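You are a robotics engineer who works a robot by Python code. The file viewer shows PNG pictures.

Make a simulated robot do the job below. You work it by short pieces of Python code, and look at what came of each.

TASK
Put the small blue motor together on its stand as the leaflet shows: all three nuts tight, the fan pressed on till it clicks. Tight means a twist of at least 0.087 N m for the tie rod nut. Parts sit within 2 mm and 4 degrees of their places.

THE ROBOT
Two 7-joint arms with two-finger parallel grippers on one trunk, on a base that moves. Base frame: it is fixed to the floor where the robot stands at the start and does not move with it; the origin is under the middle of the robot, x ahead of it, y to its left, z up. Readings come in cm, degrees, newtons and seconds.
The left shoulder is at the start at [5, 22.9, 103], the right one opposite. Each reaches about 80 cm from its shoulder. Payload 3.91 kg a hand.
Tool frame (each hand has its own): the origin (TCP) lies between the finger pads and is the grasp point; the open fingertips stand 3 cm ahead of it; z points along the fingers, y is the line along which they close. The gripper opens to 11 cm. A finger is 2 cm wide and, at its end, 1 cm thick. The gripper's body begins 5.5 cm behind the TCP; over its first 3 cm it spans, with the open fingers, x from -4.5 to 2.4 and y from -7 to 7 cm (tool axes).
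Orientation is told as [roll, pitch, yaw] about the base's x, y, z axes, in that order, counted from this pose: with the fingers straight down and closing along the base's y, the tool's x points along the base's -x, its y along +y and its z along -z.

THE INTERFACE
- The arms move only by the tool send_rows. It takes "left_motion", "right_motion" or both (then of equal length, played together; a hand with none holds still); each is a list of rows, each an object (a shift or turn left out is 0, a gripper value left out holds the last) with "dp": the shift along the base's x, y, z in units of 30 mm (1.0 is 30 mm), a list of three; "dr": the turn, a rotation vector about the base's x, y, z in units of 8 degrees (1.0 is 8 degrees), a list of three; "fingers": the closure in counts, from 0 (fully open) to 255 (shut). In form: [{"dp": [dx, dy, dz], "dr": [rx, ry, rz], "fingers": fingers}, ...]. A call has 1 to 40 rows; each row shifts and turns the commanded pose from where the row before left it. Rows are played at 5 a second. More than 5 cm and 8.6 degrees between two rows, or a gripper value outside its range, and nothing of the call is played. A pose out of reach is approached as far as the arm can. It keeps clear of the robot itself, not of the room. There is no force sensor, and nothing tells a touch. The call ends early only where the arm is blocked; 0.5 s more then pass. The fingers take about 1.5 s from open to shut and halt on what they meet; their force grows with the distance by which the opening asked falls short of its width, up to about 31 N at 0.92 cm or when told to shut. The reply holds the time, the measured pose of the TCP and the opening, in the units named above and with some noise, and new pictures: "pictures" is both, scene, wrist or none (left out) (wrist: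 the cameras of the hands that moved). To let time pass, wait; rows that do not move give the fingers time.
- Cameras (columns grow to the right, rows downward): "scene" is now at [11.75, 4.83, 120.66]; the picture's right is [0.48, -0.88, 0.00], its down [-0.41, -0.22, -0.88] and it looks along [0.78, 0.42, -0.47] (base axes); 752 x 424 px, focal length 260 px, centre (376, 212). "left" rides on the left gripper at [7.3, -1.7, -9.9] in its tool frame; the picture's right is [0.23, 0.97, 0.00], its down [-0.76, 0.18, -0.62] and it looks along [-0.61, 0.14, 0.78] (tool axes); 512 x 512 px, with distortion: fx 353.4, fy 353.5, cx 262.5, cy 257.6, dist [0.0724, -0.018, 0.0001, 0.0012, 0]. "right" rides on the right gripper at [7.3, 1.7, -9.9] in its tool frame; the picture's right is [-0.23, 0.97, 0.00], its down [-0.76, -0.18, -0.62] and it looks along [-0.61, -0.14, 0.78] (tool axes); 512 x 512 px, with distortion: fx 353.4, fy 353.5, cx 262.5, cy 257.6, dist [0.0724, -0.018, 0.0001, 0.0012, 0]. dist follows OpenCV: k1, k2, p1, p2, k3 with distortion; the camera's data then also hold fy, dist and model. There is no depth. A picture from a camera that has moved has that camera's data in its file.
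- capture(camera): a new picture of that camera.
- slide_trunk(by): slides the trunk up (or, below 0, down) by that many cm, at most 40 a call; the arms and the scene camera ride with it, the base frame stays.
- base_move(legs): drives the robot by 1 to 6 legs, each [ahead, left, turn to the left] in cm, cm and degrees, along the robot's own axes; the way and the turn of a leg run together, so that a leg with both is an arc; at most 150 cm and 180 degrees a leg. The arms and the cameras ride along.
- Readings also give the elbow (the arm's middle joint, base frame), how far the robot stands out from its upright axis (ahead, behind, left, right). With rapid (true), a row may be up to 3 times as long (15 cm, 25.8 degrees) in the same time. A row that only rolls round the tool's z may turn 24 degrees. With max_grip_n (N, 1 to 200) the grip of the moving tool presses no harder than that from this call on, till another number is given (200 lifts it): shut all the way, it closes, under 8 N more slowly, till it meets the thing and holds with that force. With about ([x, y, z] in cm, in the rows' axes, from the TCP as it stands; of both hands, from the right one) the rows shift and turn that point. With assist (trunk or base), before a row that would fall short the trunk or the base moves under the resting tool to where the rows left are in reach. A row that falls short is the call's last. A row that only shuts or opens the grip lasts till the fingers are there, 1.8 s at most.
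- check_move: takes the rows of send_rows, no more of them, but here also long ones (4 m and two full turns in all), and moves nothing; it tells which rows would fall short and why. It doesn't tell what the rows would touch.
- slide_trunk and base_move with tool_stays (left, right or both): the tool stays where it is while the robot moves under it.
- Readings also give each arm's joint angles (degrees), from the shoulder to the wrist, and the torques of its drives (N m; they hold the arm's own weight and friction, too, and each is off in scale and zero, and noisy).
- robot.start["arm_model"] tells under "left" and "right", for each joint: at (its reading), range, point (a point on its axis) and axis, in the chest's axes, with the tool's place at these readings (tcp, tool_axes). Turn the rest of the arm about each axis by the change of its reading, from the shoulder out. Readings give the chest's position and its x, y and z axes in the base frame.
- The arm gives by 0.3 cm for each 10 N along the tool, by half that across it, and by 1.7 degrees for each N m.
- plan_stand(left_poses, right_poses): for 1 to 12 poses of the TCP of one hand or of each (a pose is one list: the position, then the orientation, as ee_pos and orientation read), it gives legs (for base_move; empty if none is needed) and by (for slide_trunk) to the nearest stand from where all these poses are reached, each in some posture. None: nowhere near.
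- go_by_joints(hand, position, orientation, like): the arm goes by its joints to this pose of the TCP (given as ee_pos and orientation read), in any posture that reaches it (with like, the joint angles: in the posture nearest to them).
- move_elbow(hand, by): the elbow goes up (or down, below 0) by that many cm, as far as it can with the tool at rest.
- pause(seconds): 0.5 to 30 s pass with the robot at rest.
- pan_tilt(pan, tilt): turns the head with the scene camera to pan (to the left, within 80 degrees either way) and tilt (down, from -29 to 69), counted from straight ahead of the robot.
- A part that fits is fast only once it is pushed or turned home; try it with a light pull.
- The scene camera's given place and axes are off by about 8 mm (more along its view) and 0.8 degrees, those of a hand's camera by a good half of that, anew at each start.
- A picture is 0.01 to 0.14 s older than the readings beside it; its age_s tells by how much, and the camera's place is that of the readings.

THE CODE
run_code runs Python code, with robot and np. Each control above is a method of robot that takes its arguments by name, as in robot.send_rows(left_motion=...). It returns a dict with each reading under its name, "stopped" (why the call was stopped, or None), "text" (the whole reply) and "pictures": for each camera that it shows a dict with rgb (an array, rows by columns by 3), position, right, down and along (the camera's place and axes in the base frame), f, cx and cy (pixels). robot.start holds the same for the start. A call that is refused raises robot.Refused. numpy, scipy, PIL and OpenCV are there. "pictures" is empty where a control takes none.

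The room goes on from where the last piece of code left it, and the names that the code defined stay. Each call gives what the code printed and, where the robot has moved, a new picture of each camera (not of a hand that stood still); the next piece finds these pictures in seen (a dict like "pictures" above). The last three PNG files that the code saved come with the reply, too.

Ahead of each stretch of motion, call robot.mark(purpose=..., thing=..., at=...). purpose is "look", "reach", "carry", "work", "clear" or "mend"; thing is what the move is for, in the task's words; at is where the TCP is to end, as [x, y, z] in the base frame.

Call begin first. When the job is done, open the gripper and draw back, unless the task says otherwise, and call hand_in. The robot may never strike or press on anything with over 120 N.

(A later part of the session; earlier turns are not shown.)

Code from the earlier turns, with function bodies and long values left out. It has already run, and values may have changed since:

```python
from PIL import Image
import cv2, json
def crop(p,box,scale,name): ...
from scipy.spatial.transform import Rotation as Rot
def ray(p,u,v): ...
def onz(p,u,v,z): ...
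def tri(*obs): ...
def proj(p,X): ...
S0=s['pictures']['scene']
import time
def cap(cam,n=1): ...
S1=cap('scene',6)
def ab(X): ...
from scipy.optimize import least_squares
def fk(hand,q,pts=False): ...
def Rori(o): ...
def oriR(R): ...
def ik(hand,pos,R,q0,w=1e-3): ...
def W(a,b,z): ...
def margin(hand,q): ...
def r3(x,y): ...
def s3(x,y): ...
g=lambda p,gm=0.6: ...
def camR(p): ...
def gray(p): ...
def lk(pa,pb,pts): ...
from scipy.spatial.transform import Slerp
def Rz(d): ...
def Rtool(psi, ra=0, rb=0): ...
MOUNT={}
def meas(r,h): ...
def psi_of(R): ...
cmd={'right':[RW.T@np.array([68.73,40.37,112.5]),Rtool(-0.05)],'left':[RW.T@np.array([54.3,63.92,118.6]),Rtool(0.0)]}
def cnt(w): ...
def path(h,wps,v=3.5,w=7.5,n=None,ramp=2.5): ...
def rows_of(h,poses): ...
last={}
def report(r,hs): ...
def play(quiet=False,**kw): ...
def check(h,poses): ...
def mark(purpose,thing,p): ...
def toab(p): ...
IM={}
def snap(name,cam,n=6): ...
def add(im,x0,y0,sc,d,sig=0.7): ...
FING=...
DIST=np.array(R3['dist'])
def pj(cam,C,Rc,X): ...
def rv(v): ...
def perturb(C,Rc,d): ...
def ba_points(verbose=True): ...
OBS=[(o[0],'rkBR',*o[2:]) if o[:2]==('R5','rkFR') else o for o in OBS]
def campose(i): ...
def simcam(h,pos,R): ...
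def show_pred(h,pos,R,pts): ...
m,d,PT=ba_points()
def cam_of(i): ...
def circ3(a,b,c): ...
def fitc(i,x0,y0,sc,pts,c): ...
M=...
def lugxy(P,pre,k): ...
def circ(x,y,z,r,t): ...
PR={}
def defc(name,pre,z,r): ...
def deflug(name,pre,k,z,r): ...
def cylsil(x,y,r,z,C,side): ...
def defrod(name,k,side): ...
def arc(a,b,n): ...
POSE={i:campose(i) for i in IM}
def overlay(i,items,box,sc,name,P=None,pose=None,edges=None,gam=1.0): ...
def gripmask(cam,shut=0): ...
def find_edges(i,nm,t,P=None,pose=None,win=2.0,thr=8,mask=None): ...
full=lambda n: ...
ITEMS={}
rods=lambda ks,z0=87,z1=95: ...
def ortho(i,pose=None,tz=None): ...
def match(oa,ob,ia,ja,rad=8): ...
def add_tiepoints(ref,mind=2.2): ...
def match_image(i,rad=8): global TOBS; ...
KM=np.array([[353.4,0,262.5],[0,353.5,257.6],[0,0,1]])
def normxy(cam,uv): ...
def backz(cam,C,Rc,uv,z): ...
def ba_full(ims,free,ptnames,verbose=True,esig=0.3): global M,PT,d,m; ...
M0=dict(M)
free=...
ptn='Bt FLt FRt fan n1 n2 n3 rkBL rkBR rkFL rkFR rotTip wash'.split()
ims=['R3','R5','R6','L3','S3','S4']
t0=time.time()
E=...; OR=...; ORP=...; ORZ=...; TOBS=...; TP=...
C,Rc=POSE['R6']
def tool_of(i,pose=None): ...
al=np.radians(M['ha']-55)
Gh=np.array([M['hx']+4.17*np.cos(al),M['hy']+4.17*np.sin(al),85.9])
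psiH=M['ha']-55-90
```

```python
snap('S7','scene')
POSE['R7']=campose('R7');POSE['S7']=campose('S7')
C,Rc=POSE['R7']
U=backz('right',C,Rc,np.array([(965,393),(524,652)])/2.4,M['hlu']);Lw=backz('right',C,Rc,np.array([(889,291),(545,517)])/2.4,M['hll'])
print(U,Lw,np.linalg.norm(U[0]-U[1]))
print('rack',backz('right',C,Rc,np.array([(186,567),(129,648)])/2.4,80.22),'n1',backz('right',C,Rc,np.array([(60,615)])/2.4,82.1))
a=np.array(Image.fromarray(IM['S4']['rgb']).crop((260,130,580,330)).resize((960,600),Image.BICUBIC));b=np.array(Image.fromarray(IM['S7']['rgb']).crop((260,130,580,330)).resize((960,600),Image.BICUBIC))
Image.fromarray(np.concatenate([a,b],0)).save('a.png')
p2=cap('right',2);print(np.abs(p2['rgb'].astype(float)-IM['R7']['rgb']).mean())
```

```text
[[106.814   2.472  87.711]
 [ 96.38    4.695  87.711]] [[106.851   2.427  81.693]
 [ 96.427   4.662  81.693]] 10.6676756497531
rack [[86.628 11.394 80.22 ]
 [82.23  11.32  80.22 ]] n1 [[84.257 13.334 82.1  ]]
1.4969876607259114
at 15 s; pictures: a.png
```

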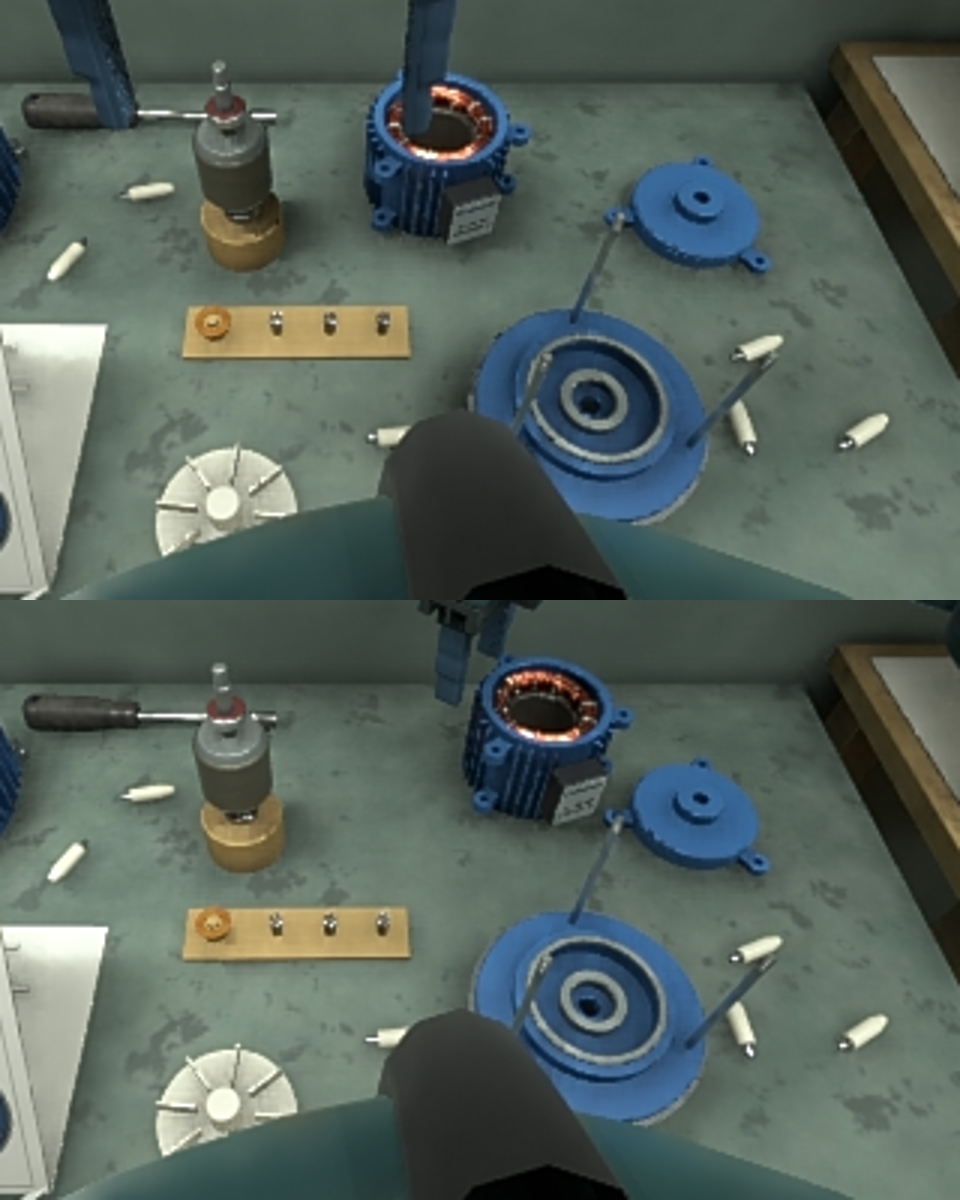

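```python
def fingermask(h,op,marg=3):
    C,Rc=perturb(*MOUNT[h],m[h]);mk=np.zeros((512,512),np.uint8)
    for sg in (1,-1):
        for (z0,z1,t,xw) in ((0.3,3.0,1.0,1.0),(-5.5,0.9,1.75,1.05),(-6,-4.4,2.3,1.3)):
            X=np.array([[x,sg*(op/2+y),z] for x in (-xw,xw) for y in (0,t) for z in np.linspace(z0,z1,5)])
            Y=(X-C)@Rc;X=X[np.hypot(Y[:,0],Y[:,1])<1.6*Y[:,2]]
            if len(X)>2: cv2.fillConvexPoly(mk,cv2.convexHull(pj(h,C,Rc,X).astype(np.int32)),1)
    body=[(0,378),(250,337),(512,297),(512,512),(0,512)] if h=='right' else [(0,304),(250,337),(512,380),(512,512),(0,512)]
    cv2.fillPoly(mk,[np.array(body,np.int32)],1)
    return cv2.dilate(mk,np.ones((2*marg+1,2*marg+1)))>0
def hullmask(i,X,pose=None,marg=4):
    C,Rc=pose or POSE[i];mk=np.zeros(IM[i]['rgb'].shape[:2],np.uint8);Y=(X-C)@Rc;X=X[(Y[:,2]>0)&(np.hypot(Y[:,0],Y[:,1])<1.8*Y[:,2])]
    if len(X)>2: cv2.fillConvexPoly(mk,cv2.convexHull(pj(IM[i]['cam'],C,Rc,X).astype(np.int32)),1)
    return cv2.dilate(mk,np.ones((2*marg+1,2*marg+1)))>0
def cylpts(x,y,r,z0,z1): return np.concatenate([circ(x,y,z,r,np.radians(full(48))) for z in np.linspace(z0,z1,4)])
def look(name,h,n=6):
    p=snap(name,h,n);p['Rc']=camR(p)
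    if h!='scene': p['mask']=fingermask(h,p['open'])
    POSE[name]=campose(name);return p
def fitpose(i,items,pose0,psig,ties=False,P=None,wins=(4,2,1.5),mask=None,verbose=True,pts=(),thr=8):
    """camera pose against fixed model P; prior about pose0 with sigmas psig (cm,deg)"""
    P=P or M;cam=IM[i]['cam'];x=np.zeros(6);X=np.zeros((0,3));U=np.zeros((0,2));sg=np.repeat(psig,3) if len(psig)==2 else np.array(psig)
    for win in wins:
        pose=perturb(*pose0,x)
        if ties:
            keep=IM[i].get('mask')
            if mask is not None: IM[i]['mask']=mask
            OR[i]=ortho(i,pose);ORP[i]=pose;ORZ[i]=M['tz'];match_image(i)
            if keep is not None: IM[i]['mask']=keep
            ref={o[1]:o for o in TOBS if TP[o[1]][0]==o[0]};ob=[o for o in TOBS if o[0]==i and TP[o[1]][0]!=i]
            X=np.array([backz(IM[ref[o[1]][0]]['cam'],*POSE[ref[o[1]][0]],ref[o[1]][2:4],M['tz'])[0] for o in ob]).reshape(-1,3);U=np.array([o[2:4] for o in ob]).reshape(-1,2)
        es=[find_edges(i,*it,P=P,pose=pose,win=win,mask=mask,thr=thr) for it in items];es=[e for e in es if len(e['t'])]
        def f(x,parts=False):
            C,Rc=perturb(*pose0,x);re=np.concatenate([((pj(cam,C,Rc,PR[e['nm']](P,e['t'],C))-e['uv'])*e['n']).sum(1) for e in es]) if es else np.zeros(0)
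            rt=(pj(cam,C,Rc,X)-U).ravel() if len(X) else np.zeros(0)
            rp=np.concatenate([pj(cam,C,Rc,np.array(a))[0]-b for a,b in pts]) if len(pts) else np.zeros(0)
            if parts: return re,rt
            return np.r_[re/0.3,rt/0.3,rp/0.7,x/sg]
        r=least_squares(f,x,loss='cauchy' if win<3 else 'soft_l1',f_scale=1.5);x=r.x
    re,rt=f(x,True);cov=np.linalg.inv(r.jac.T@r.jac)
    if verbose: print(i,'edges',len(re),round(float(np.median(abs(re))*1.48),2) if len(re) else '','ties',len(rt)//2,round(float(np.median(abs(rt))*1.48),2) if len(rt) else '','dx',x.round(3),'sd',np.sqrt(np.diag(cov)).round(3))
    last['es']=es;last['cov']=cov
    return perturb(*pose0,x)
def compose(pw,po):
    """object motion (R,t): world point = R@model point + t, from camera pose in world (pw) and against the model (po)"""
    R=pw[1]@po[1].T;return R,pw[0]-R@po[0]
def campose_for(pw,R,t): return R.T@(pw[0]-t),R.T@pw[1]
IM['R7']['mask']=fingermask('right',5.74)
Image.fromarray((IM['R7']['rgb']*(1-0.5*IM['R7']['mask'][...,None])).astype(np.uint8)).save('b.png')
POSE['R7']=fitpose('R7',[],campose('R7'),(.08,.07),ties=True,wins=(2,2),pts=[(PT['rkBR'],(186/2.4,567/2.4)),(PT['rkFR'],(129/2.4,648/2.4))])
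hit=[('hro',full(120)),('hri',full(120)),('huB',full(24)),('hUB',arc(-90,90,12)),('hlB',full(16)),('huL',full(16)),('hUL',arc(-90,90,12)),('hlL',full(12))]
po=fitpose('R7',hit,campose_for(POSE['R7'],np.eye(3),np.array([2.2,-8.6,0])),(.5,.15),wins=(6,4,2,1.5))
R,t=compose(POSE['R7'],po);print(R@[M['hx'],M['hy'],M['hz']]+t,Rot.from_matrix(R).as_rotvec(degrees=True))
overlay('R7',hit,(190,90,470,350),4,'a.png',pose=po,edges=last['es'])
T,Rr=tool_of('R7');print(T-cmd['right'][0],Rot.from_matrix(Rr@cmd['right'][1].T).as_rotvec(degrees=True))
```

```text
R7 edges 0  ties 5 0.41 dx [-0.018  0.048 -0.053 -0.02  -0.016 -0.02 ] sd [0.047 0.041 0.075 0.068 0.064 0.07 ]
R7 edges 184 0.35 ties 0  dx [-0.151 -0.06  -0.144 -0.047  0.223 -0.343] sd [0.025 0.019 0.008 0.054 0.073 0.031]
[100.808   0.086  88.585] [ 0.008 -0.06  -0.407]
[-0.1    0.041 -0.062] [ 0.062 -0.191 -0.238]
at 15 s; pictures: b.png, a.png
```

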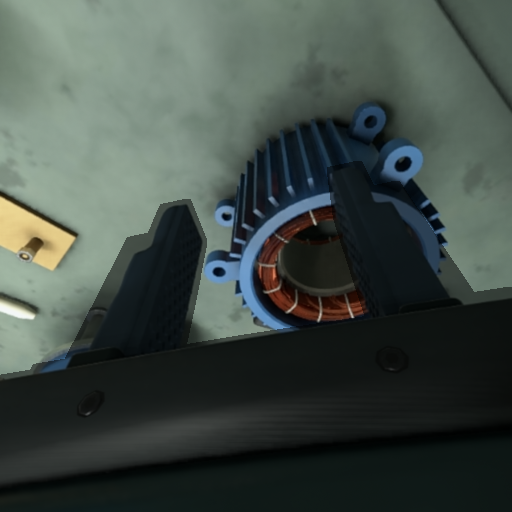

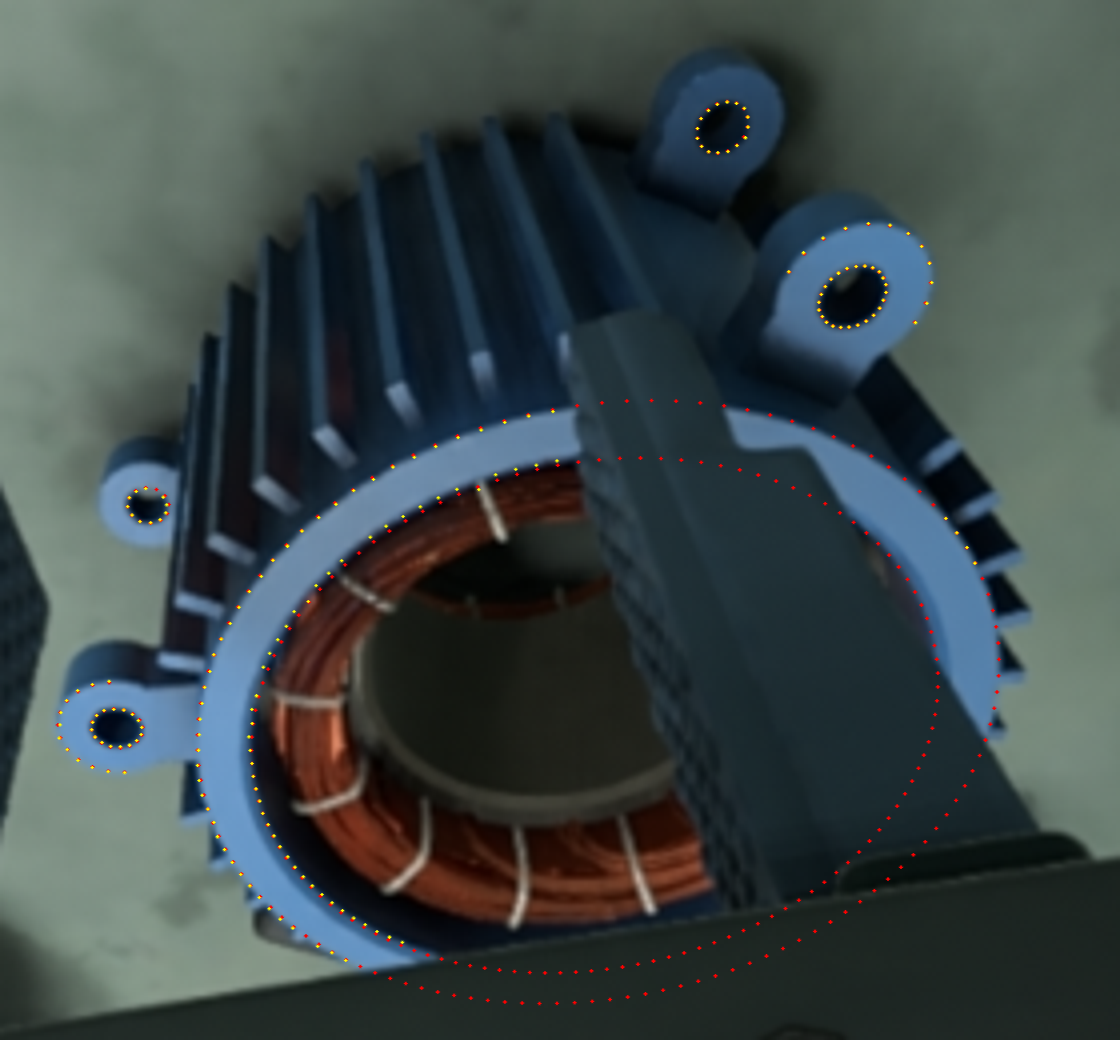

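```python
HP0=(R,t)
for n,p in (('S0',S0),('S1',S1)):
    IM[n]=toab(p);IM[n]['cam']='scene';POSE[n]=campose(n)
def cam_of(i):
    C,Rc=POSE[i];q=dict(IM[i]);q.update(position=C,right=Rc[:,0],down=Rc[:,1],along=Rc[:,2]);return q
print('poster corner',tri((cam_of('S1'),272,124),(cam_of('S4'),272.5,87.5),(cam_of('S0'),338.5,133.5)))
print('table back edge',backz('right',*POSE['R7'],[(437,1),(511,110)],M['tz']),backz('right',*POSE['R6'],[(462,2),(432,290)],M['tz']))
crop(IM['S7'],(370,20,490,180),6,'a.png',)
crop(g(IM['S4']),(240,0,440,190),5,'b.png')
```

```text
poster corner (array([111.962,  39.925, 100.746]), [0.16, 0.05, 0.19])
table back edge [[112.628   3.903  79.727]
 [112.749  -4.305  79.727]] [[112.537  11.26   79.727]
 [113.169 -16.544  79.727]]
at 15 s; pictures: a.png, b.png
```

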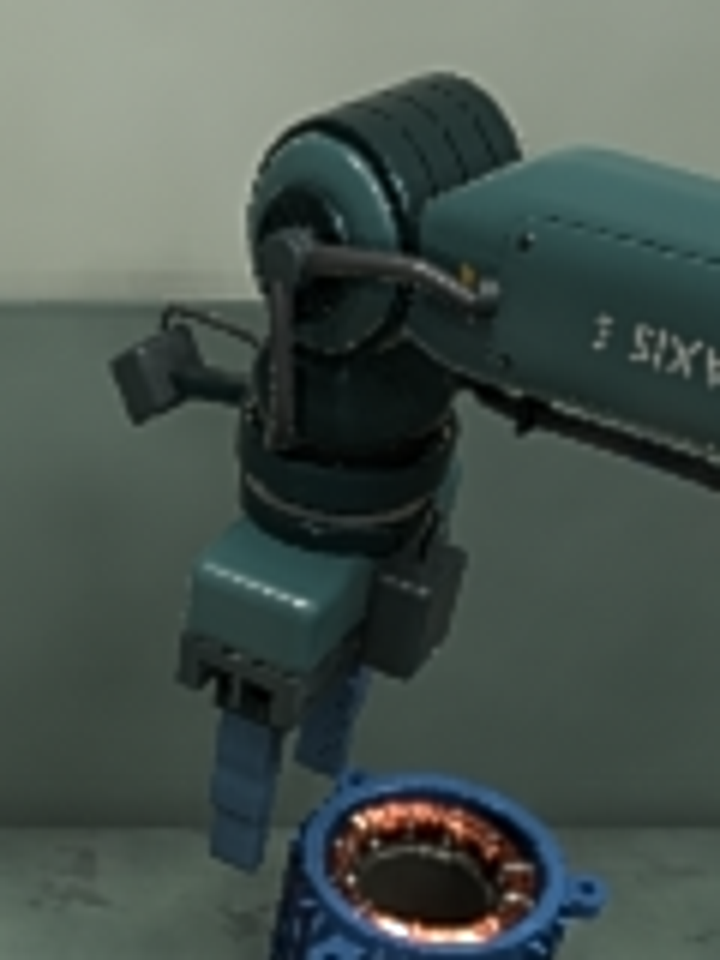

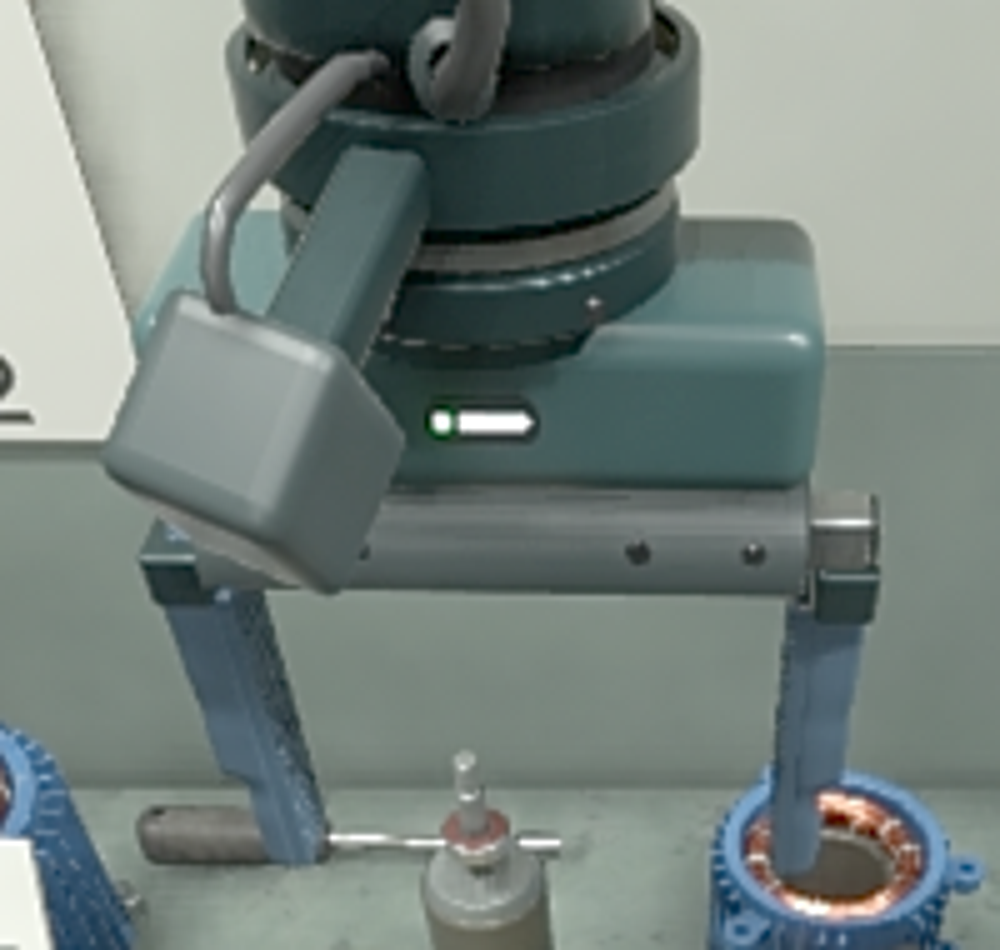

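```python
X=backz('right',*POSE['R6'],np.array([(168,320),(164,380),(171,441),(186,497)])/3.5+[130,0],88.0)[:,:2]-[M['hx'],M['hy']]
print(np.hypot(*X.T).round(2),(np.degrees(np.arctan2(X[:,1],X[:,0]))-M['ha']).round(1))
X=backz('right',*POSE['R6'],np.array([(132,515),(257,670)])/3.5+[130,0],86.2)[:,:2]-[M['hx'],M['hy']]
print('box',X@Rz(M['ha'])[:2,:2])
hc=HP0[0]@[M['hx'],M['hy'],M['hz']]+HP0[1];hyaw=M['ha']-0.41
al=np.radians(hyaw+145);Gh=np.array([hc[0]+4.17*np.cos(al),hc[1]+4.17*np.sin(al),85.9]);psiH=hyaw+145+90-360
print(Gh,psiH)
mark('reach','housing',Gh)
play(right=path('right',[(Gh+[0,0,7.5],Rtool(psiH),cnt(5.4))],v=2.5))
look('R8','right')
def housing_fit(i,items,prev,psig=(.3,.3),wins=(5,2.5,1.5),mask=None):
    po=fitpose(i,items,campose_for(POSE[i],*prev),psig,wins=wins,mask=mask)
    R,t=compose(POSE[i],po);print('housing top centre',R@[M['hx'],M['hy'],M['hz']]+t,'rot',Rot.from_matrix(R).as_rotvec(degrees=True))
    return po,(R,t)
hit=[('hro',full(120)),('hri',full(120)),('huB',full(24)),('hUB',arc(-90,90,12)),('huL',full(24)),('hUL',arc(-90,90,12)),('hlL',full(16)),('huR',full(16))]
po,HP1=housing_fit('R8',hit,HP0)
overlay('R8',hit,(100,40,512,360),3,'a.png',pose=po,edges=last['es'])
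```

```text
[5.78 5.8  5.81 5.82] [ 130.9  140.5  150.5 -199.6]
box [[-7.322  1.909]
 [-7.354 -2.082]]
[96.77   1.126 85.9  ] -104.44028041696868
right ab [96.69  1.06 93.49] ori [   0.     0.2 -104.7] err [-0.08 -0.07  0.09] [ 0.2 -0.1 -0.3] open 5.41 
   q [84.6, 26.9, -93.9, 75.6, -93.0, 82.6, -26.4] tq [16.17, 0.02, 5.69, -0.19, 0.03, 0.11, 0.01] elbow [ 76. -20. 116.]
t 16.6 stopped None chest [ 42.5  15.1 119.2]
R8 edges 273 0.48 ties 0  dx [-0.114 -0.027 -0.044  0.026  0.117 -0.03 ] sd [0.018 0.015 0.008 0.055 0.057 0.03 ]
housing top centre [100.854  -0.008  88.564] rot [ 0.021  0.017 -0.502]
at 17 s; pictures: scene, right, a.png
```

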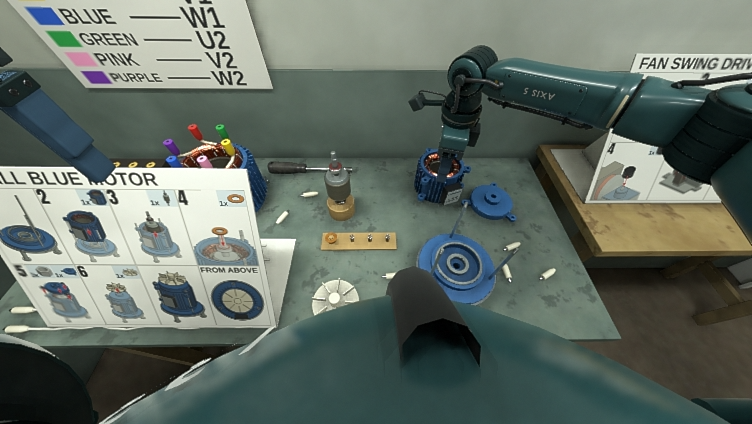

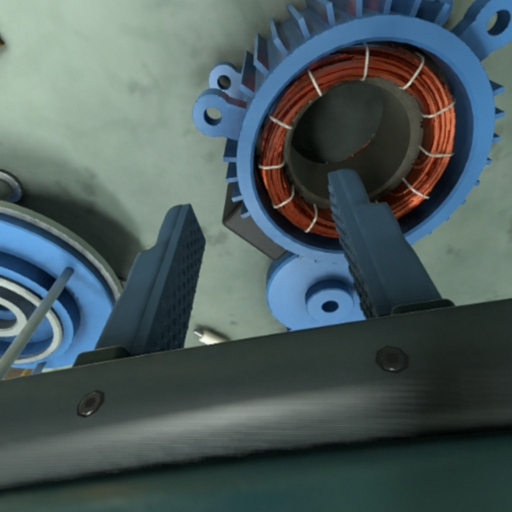

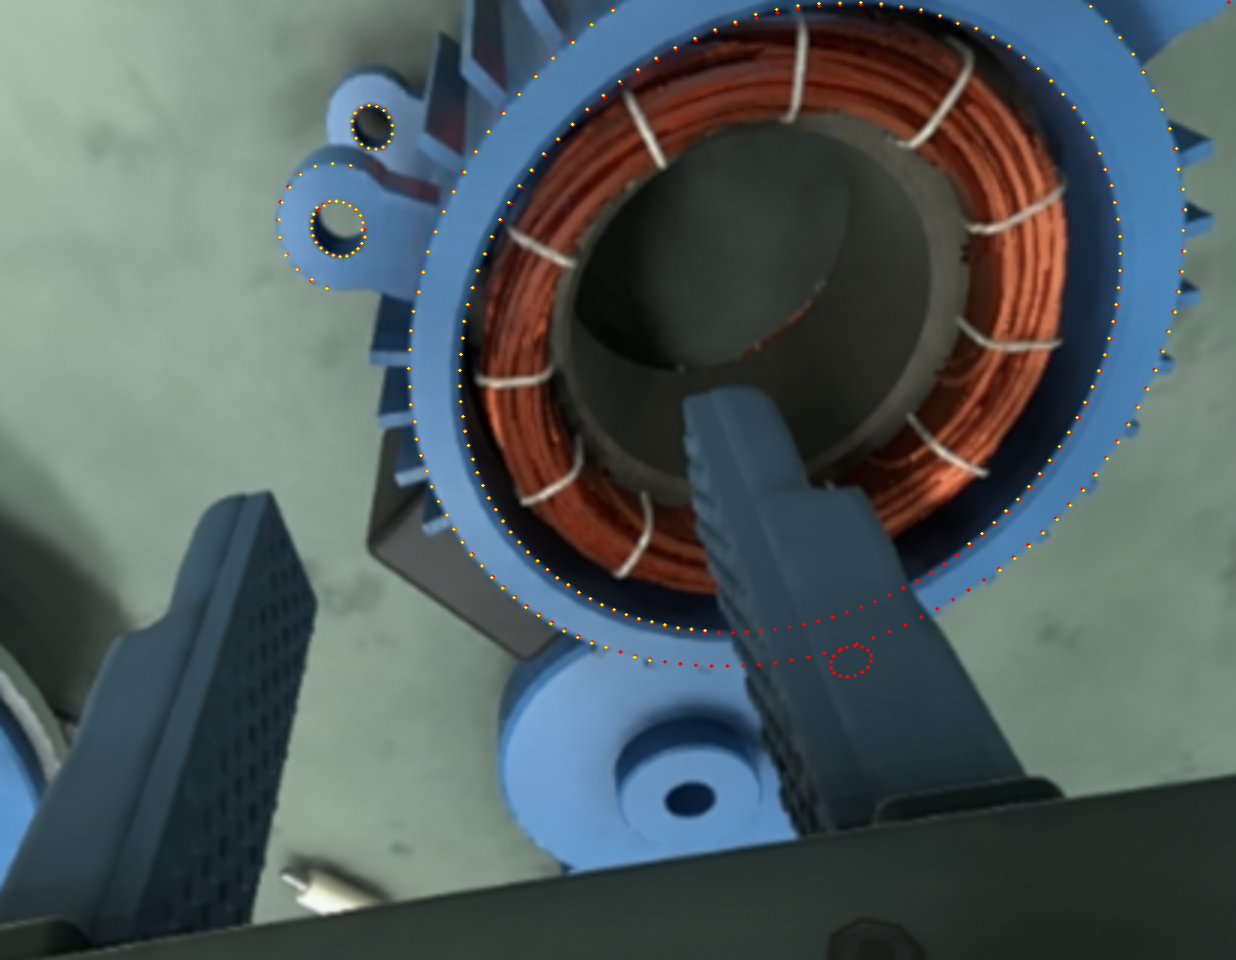

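```python
def in_tool(i,po,X):
    T,R=tool_of(i,po);return R.T@(np.array(X)-T)
T,Rr=tool_of('R8',po);print('tool in housing model',T-[M['hx'],M['hy'],M['hz']],psi_of(Rr))
al=np.radians(M['ha']+145);want=np.array([M['hx']+4.17*np.cos(al),M['hy']+4.17*np.sin(al),M['hz']-2.75]);Rw=Rtool(M['ha']+235)
dv=HP1[0]@(want-T);dR=Rw@Rr.T;print(dv,Rot.from_matrix(dR).as_rotvec(degrees=True))
play(right=path('right',[(cmd['right'][0]+dv,dR@cmd['right'][1])],v=1.8))
look('R9','right')
hit=[('hro',full(180)),('hri',full(180)),('huL',full(30)),('hUL',arc(-90,90,16)),('hlL',full(20)),('hLL',arc(-90,90,12))]
po,HP2=housing_fit('R9',hit,HP1)
print(in_tool('R9',po,[M['hx'],M['hy'],M['hz']]))
overlay('R9',hit,(0,0,512,380),2.5,'a.png',pose=po,edges=last['es'])
```

```text
tool in housing model [-4.079  1.003  4.804] [   0.046    0.216 -104.279]
[ 0.031  0.01  -7.554] [-0.198  0.097  0.249]
right ab [96.74  1.16 85.86] ori [  -0.1   -0.3 -104.3] err [-0.06  0.02  0.01] [-0.1  0.1 -0.1] open 5.41 
   q [77.6, 24.0, -96.5, 69.9, -97.0, 75.6, -28.5] tq [16.14, -0.1, 5.28, 0.05, 0.05, 0.06, 0.08] elbow [ 76. -19. 113.]
t 18.2 stopped None chest [ 42.5  15.1 119.2]
R9 edges 119 0.37 ties 0  dx [ 0.061 -0.019  0.011  0.013 -0.384  0.312] sd [0.012 0.012 0.009 0.061 0.071 0.05 ]
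housing top centre [100.871   0.012  88.593] rot [-0.044 -0.072 -0.02 ]
[-0.071  4.211 -2.791]
at 18 s; pictures: scene, right, a.png
```

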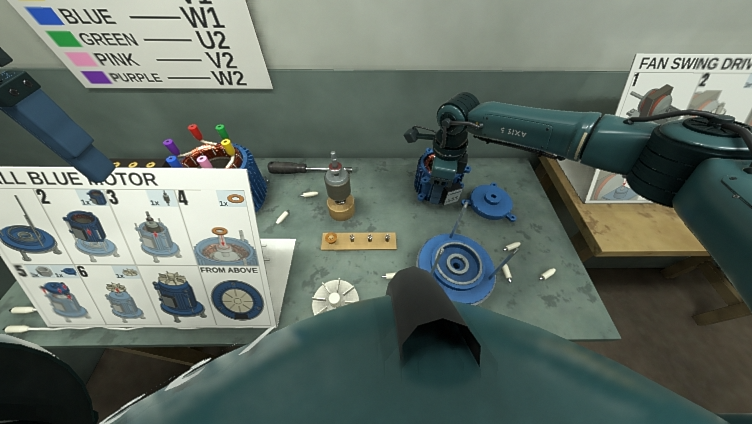

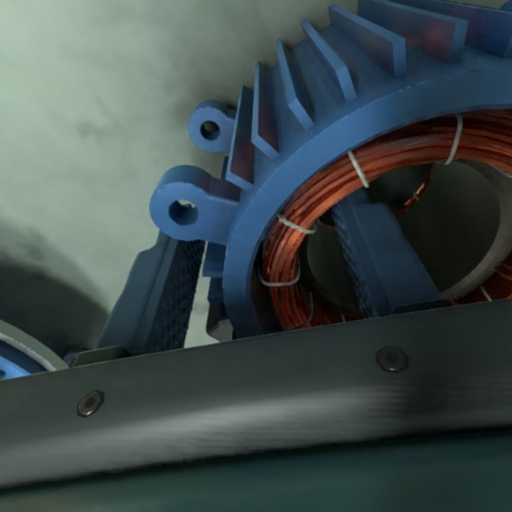

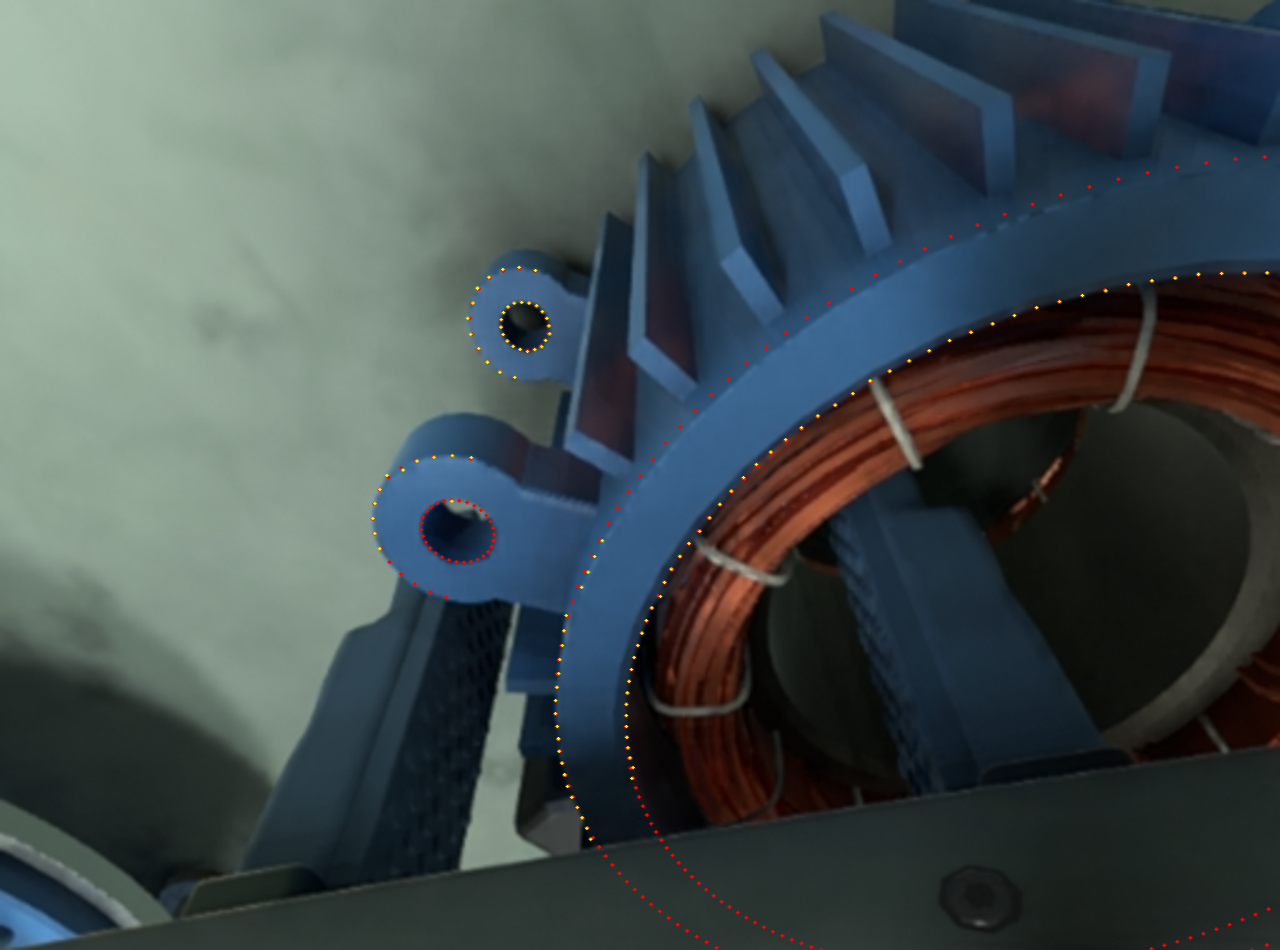

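```python
def grip(h,f,quiet=False,**kw):
    return play(quiet=quiet,**{h:[(cmd[h][0],cmd[h][1],f)]},**kw)
grip('right',255)
look('R10','right')
mark('carry','housing',(72.5,2.5,92.3))
play(right=path('right',[(cmd['right'][0]+[0,0,2.5],cmd['right'][1])],v=1.2))
look('R11','right')
for i in ('R10','R11'):
    IM[i]['mask']=fingermask('right',11)
    po,HP3=housing_fit(i,hit,(HP2[0],HP2[1]+[0,0,2.3*(i=='R11')]),psig=(.4,1),wins=(8,4,2,1.5));print(in_tool(i,po,[M['hx'],M['hy'],M['hz']]),psi_of(tool_of(i,po)[1]))
overlay('R11',hit,(0,0,512,380),2.5,'a.png',pose=po,edges=last['es'])
```

```text
right ab [96.83  1.16 85.82] ori [   0.1   -0.3 -104.2] err [ 0.03  0.03 -0.03] [-0.1 -0.1 -0. ] open 3.11 
   q [77.6, 24.0, -96.5, 69.8, -97.1, 75.5, -28.6] tq [15.69, -0.38, 4.83, 0.26, 0.54, 0.51, 0.08] elbow [ 76. -19. 113.]
t 19.0 stopped None chest [ 42.5  15.2 119.2]
right ab [96.82  0.97 88.18] ori [  -0.8   -0.4 -104.3] err [ 0.02 -0.17 -0.17] [ 0.   0.8 -0.1] open 3.09 
   q [79.7, 25.1, -95.4, 71.8, -95.4, 78.5, -28.1] tq [25.79, -0.03, 9.99, 0.88, -0.44, -0.21, 0.08] elbow [ 76. -19. 114.]
t 20.5 stopped None chest [ 42.4  15.1 119.2]
R10 edges 147 0.35 ties 0  dx [ 0.028 -0.044  0.027  0.057  0.173 -0.17 ] sd [0.009 0.008 0.008 0.053 0.056 0.034]
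housing top centre [100.799   0.002  88.646] rot [-0.078 -0.019 -0.261]
[-0.102  4.114 -2.777] [   0.057   -0.123 -103.931]
R11 edges 149 0.29 ties 0  dx [-0.152 -0.014 -0.058  0.442  1.089  0.164] sd [0.009 0.007 0.008 0.047 0.057 0.034]
housing top centre [100.787  -0.1    90.837] rot [ 0.007  0.981 -0.565]
[-0.111  4.117 -2.775] [   0.149   -0.044 -103.814]
at 20 s; pictures: scene, right, a.png
```

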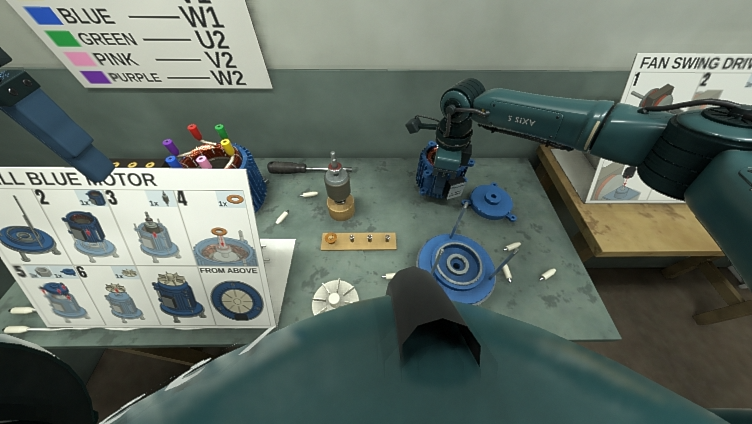

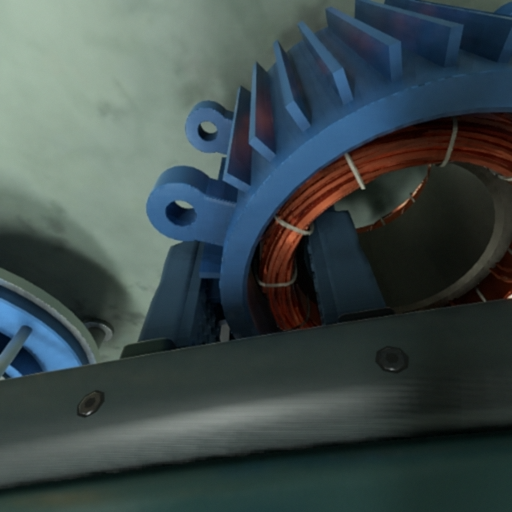

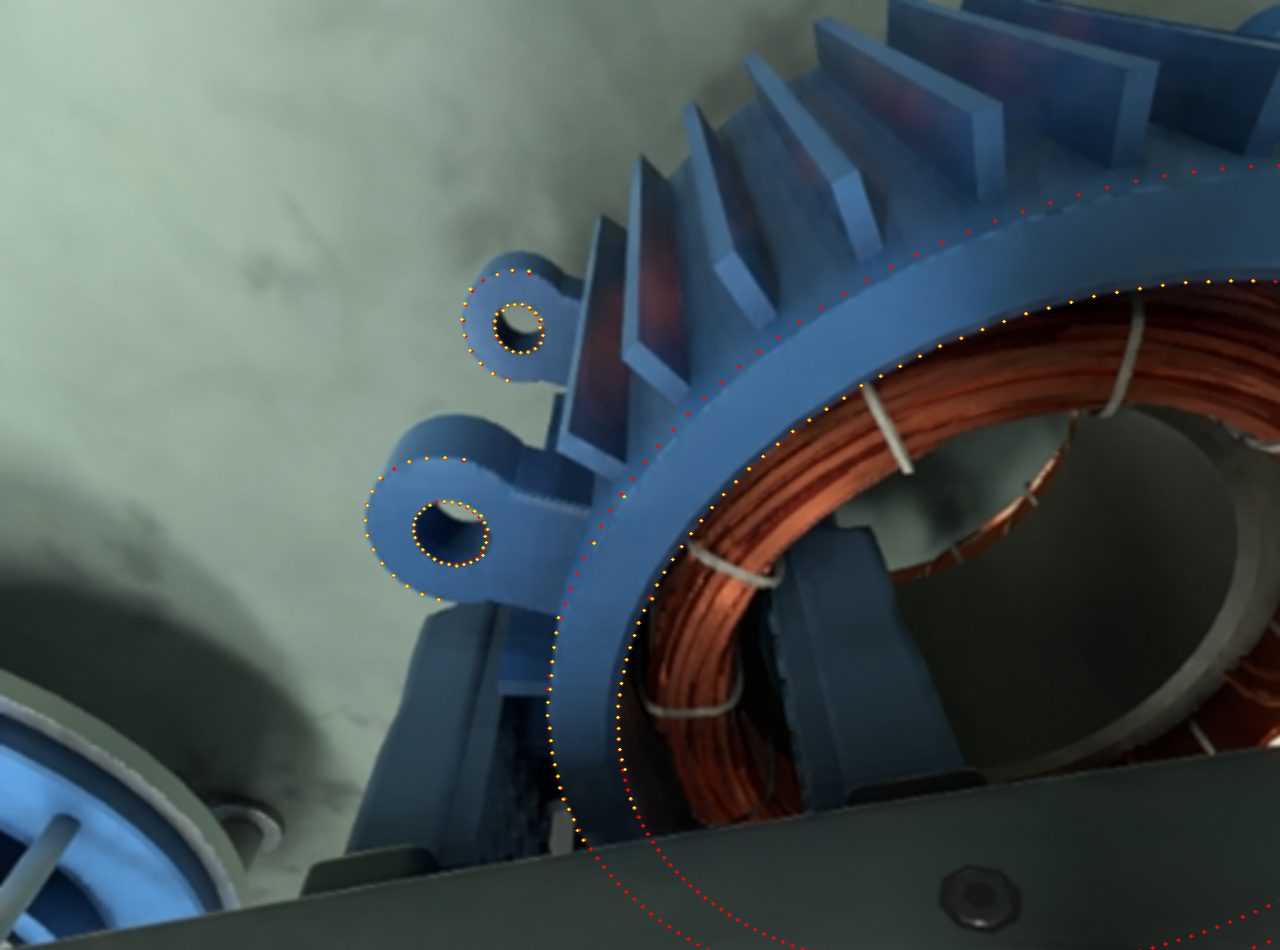

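```python
M.update(ribr=5.8,ribt=0.09,ribz=88.0,rib0=0.0)
def ribpt(P,k,r,sd,z):
    a=np.radians(P['ha']+P['rib0']+10*k);r=np.broadcast_to(r,np.broadcast(r,z).shape);z=np.broadcast_to(z,r.shape)
    return np.c_[P['hx']+r*np.cos(a)-sd*P['ribt']*np.sin(a),P['hy']+r*np.sin(a)+sd*P['ribt']*np.cos(a),z]
def defrib(k,sd):
    PR[f'rv{k}{sd:+d}']=lambda P,t,C:ribpt(P,k,P['ribr'],sd,t)
    PR[f'rt{k}{sd:+d}']=lambda P,t,C:ribpt(P,k,t,sd,P['ribz'])
for k in range(-18,19):
    for sd in (1,-1): defrib(k,sd)
ribv=lambda ks,z0=81.5,z1=87.5,n=10:[(f'rv{k}{sd:+d}',np.linspace(z0,z1,n)) for k in ks for sd in (1,-1)]
ribt=lambda ks,n=4:[(f'rt{k}{sd:+d}',np.linspace(5.35,5.7,n)) for k in ks for sd in (1,-1)]
rim=[('hro',full(120)),('hri',full(120))]
def lugit(k,low=True,up=True): return ([('hu'+k,full(24)),('hU'+k,arc(-90,90,14))] if up else [])+([('hl'+k,full(16)),('hL'+k,arc(-80,80,10))] if low else [])
near=rim+lugit('L')+ribv(range(5,11))+ribt(range(5,11))
HIT=dict(R6=rim+lugit('L',0)+lugit('B',0)+lugit('R',0)+[('hlL',full(12)),('hlB',full(12))]+ribt([2,3,4,5,6,7,8,9,10,13,14,15,-2,-3,-4]),
 R7=rim+lugit('B')+lugit('L',0)+[('hlL',full(12))]+ribv(range(3,8))+ribt(range(5,10)),
 R8=rim+lugit('B',0)+lugit('L',0)+[('hlL',full(16))]+ribt([6,7,8,9,13,14,15]),R9=near,R11=near)
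IM['R9']['mask']=fingermask('right',11)
HPO={'R6':POSE['R6'],'R7':campose_for(POSE['R7'],*HP0),'R8':campose_for(POSE['R8'],*HP1),'R9':campose_for(POSE['R9'],*HP2),'R11':campose_for(POSE['R11'],*HP3)}
def ba_object(ITS,PO,free,wins=(3,2,1.5),thr=5,fixed=()):
    ims=list(ITS)
    for win in wins:
        Es={i:[e for e in (find_edges(i,*it,pose=PO[i],win=win,thr=thr) for it in ITS[i]) if len(e['t'])] for i in ims}
        def f(x,lab=None):
            P=dict(M);P.update(zip(free,x[6*len(ims):]));res=[(x[6*len(ims):]-[M[k] for k in free])/0.5]
            for j,i in enumerate(ims):
                C,Rc=perturb(*PO[i],x[6*j:6*j+6]);es=Es[i]
                uv=pj(IM[i]['cam'],C,Rc,np.concatenate([PR[e['nm']](P,e['t'],C) for e in es]))
                rr=((uv-np.concatenate([e['uv'] for e in es]))*np.concatenate([e['n'] for e in es])).sum(1)
                if lab is not None: lab.append((i,len(rr),round(float(np.median(abs(rr))*1.48),2)))
                res+= [rr/0.3,x[6*j:6*j+6]/(0.01 if i in fixed else 1.0)]
            return np.concatenate(res)
        r=least_squares(f,np.r_[np.zeros(6*len(ims)),[M[k] for k in free]],loss='cauchy',f_scale=1.5,x_scale='jac',max_nfev=30)
        lab=[];f(r.x,lab)
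        for j,i in enumerate(ims): PO[i]=perturb(*PO[i],r.x[6*j:6*j+6])
        M.update(zip(free,r.x[6*len(ims):]))
    print(lab);print(', '.join(f"{k}={M[k]:.3f}" for k in free));return Es
Es=ba_object(HIT,HPO,'hro hri hlu hll lugr lugh ribr ribt ribz rib0'.split())
for i in HPO:
    R,t=compose(POSE[i],HPO[i]);print(i,R@[M['hx'],M['hy'],M['hz']]+t,Rot.from_matrix(R).as_rotvec(degrees=True),in_tool(i,HPO[i],[M['hx'],M['hy'],M['hz']]),psi_of(tool_of(i,HPO[i])[1]))
overlay('R11',HIT['R11'],(100,0,512,350),3,'a.png',pose=HPO['R11'],edges=Es['R11'])
```

```text
[('R6', 495, 0.23), ('R7', 345, 0.29), ('R8', 333, 0.31), ('R9', 279, 0.16), ('R11', 281, 0.17)]
hro=5.198, hri=4.484, hlu=87.754, hll=81.771, lugr=0.837, lugh=0.365, ribr=5.790, ribt=0.104, ribz=88.169, rib0=-0.029
R6 [98.672  8.831 88.613] [ 0.065 -0.007  0.014] [ 0.197  0.7   12.397] [ -0.24   -0.004 -88.064]
R7 [100.806   0.089  88.53 ] [ 0.126 -0.095 -0.448] [-6.039  2.616  4.796] [   0.115    0.002 -123.821]
R8 [100.856  -0.017  88.516] [ 0.116  0.022 -0.523] [0.008 4.201 4.856] [   0.074    0.125 -104.259]
R9 [100.871  -0.009  88.584] [ 0.011 -0.038 -0.333] [-0.091  4.216 -2.782] [  -0.095   -0.215 -103.936]
R11 [100.786  -0.121  90.816] [ 0.158  0.963 -0.864] [-0.13   4.122 -2.754] [   0.168   -0.197 -103.517]
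at 20 s; pictures: a.png
```

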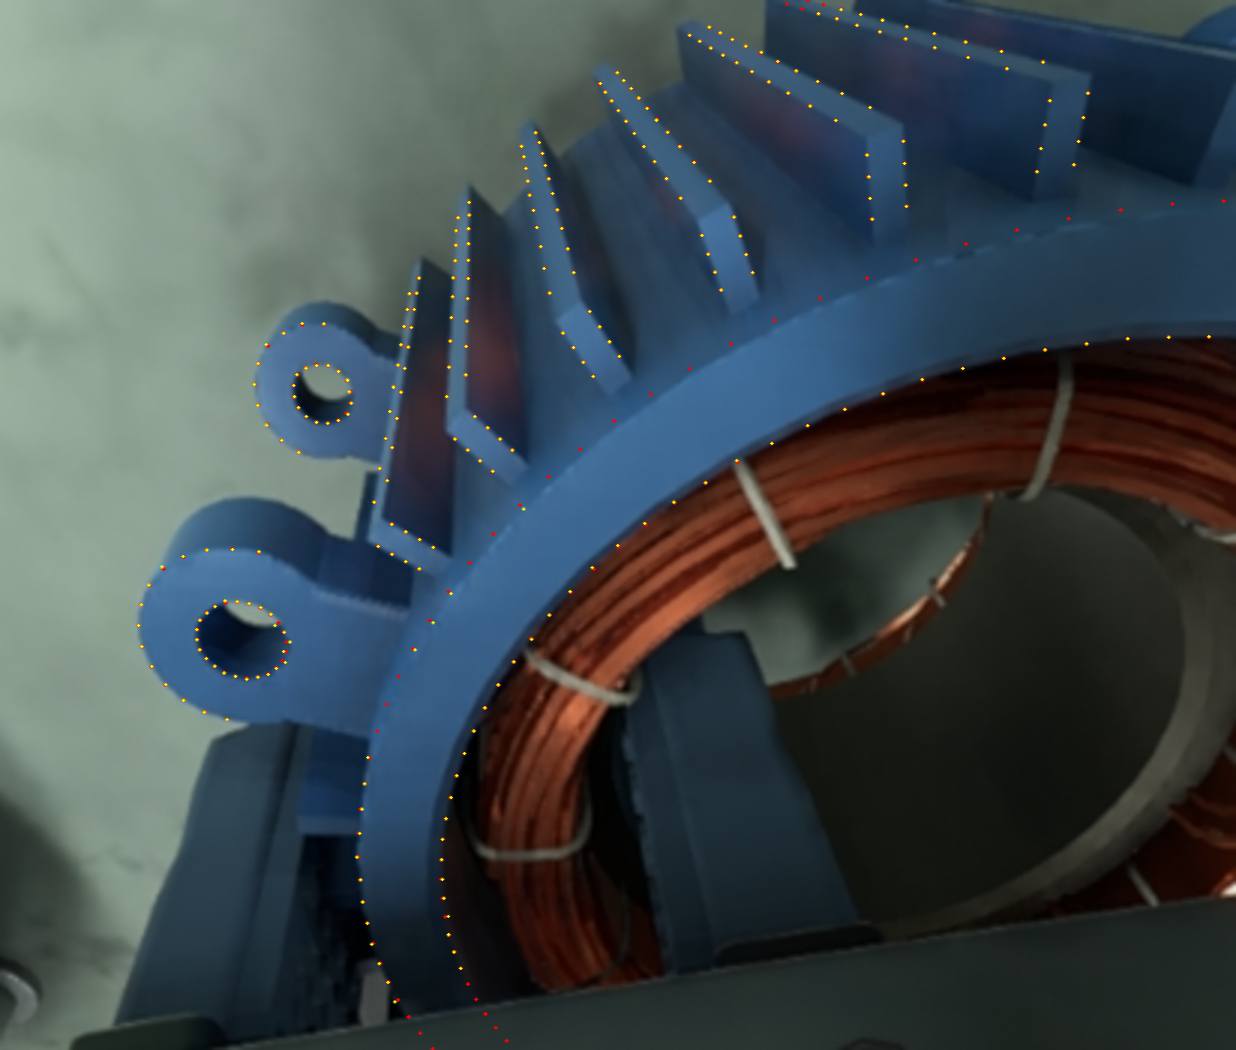

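```python
def objtarget(c_model,yaw,c_world):
    R=Rz(yaw);return R,np.array(c_world,float)-R@np.array(c_model,float)
def correction(h,cur,tgt,Ttool):
    """new commanded pose that takes object pose cur=(R,t) to tgt; Ttool is the true TCP position"""
    dR=tgt[0]@cur[0].T;Tn=dR@(Ttool-cur[1])+tgt[1]
    return cmd[h][0]+(Tn-Ttool),dR@cmd[h][1]
hm=np.array([M['hx'],M['hy'],M['hz']])
cur=compose(POSE['R11'],HPO['R11'])
tgt=objtarget(hm,M['sa']-M['ha'],[M['sx'],M['sy'],107.2])
p1,R1=correction('right',cur,tgt,tool_of('R11')[0])
print(p1,psi_of(R1))
p0,R0_=cmd['right']
mid=lambda f:Slerp([0,1],Rot.from_matrix([R0_,R1]))([f]).as_matrix()[0]
pth=path('right',[((95.5,1.0,97),mid(.2)),((92.5,1.2,103),mid(.35)),((88,1.5,104.9),mid(.5)),(p1,R1)],v=2.6,ramp=3)
check('right',pth)
mark('carry','housing',(p1[0],p1[1],92.4))
play(right=pth)
look('R12','right')
crop(IM['R12'],(0,0,512,380),2.5,'a.png')
```

```text
[ 72.571   2.666 104.659] [   0.928   -0.141 -123.263]
every row is in reach
right ab [ 72.51   2.68 104.58] ori [   0.6    0.  -123.6] err [-0.06  0.01 -0.08] [ 0.3  0.2 -0.3] open 3.09 
   q [98.7, 42.4, -87.5, 134.0, -80.2, 91.9, 35.2] tq [14.73, -0.85, 8.79, -2.45, -0.49, 0.57, 0.06] elbow [ 71. -27. 123.]
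t 24.5 stopped None chest [ 42.4  15.  118.8]
at 25 s; pictures: scene, right, a.png
```

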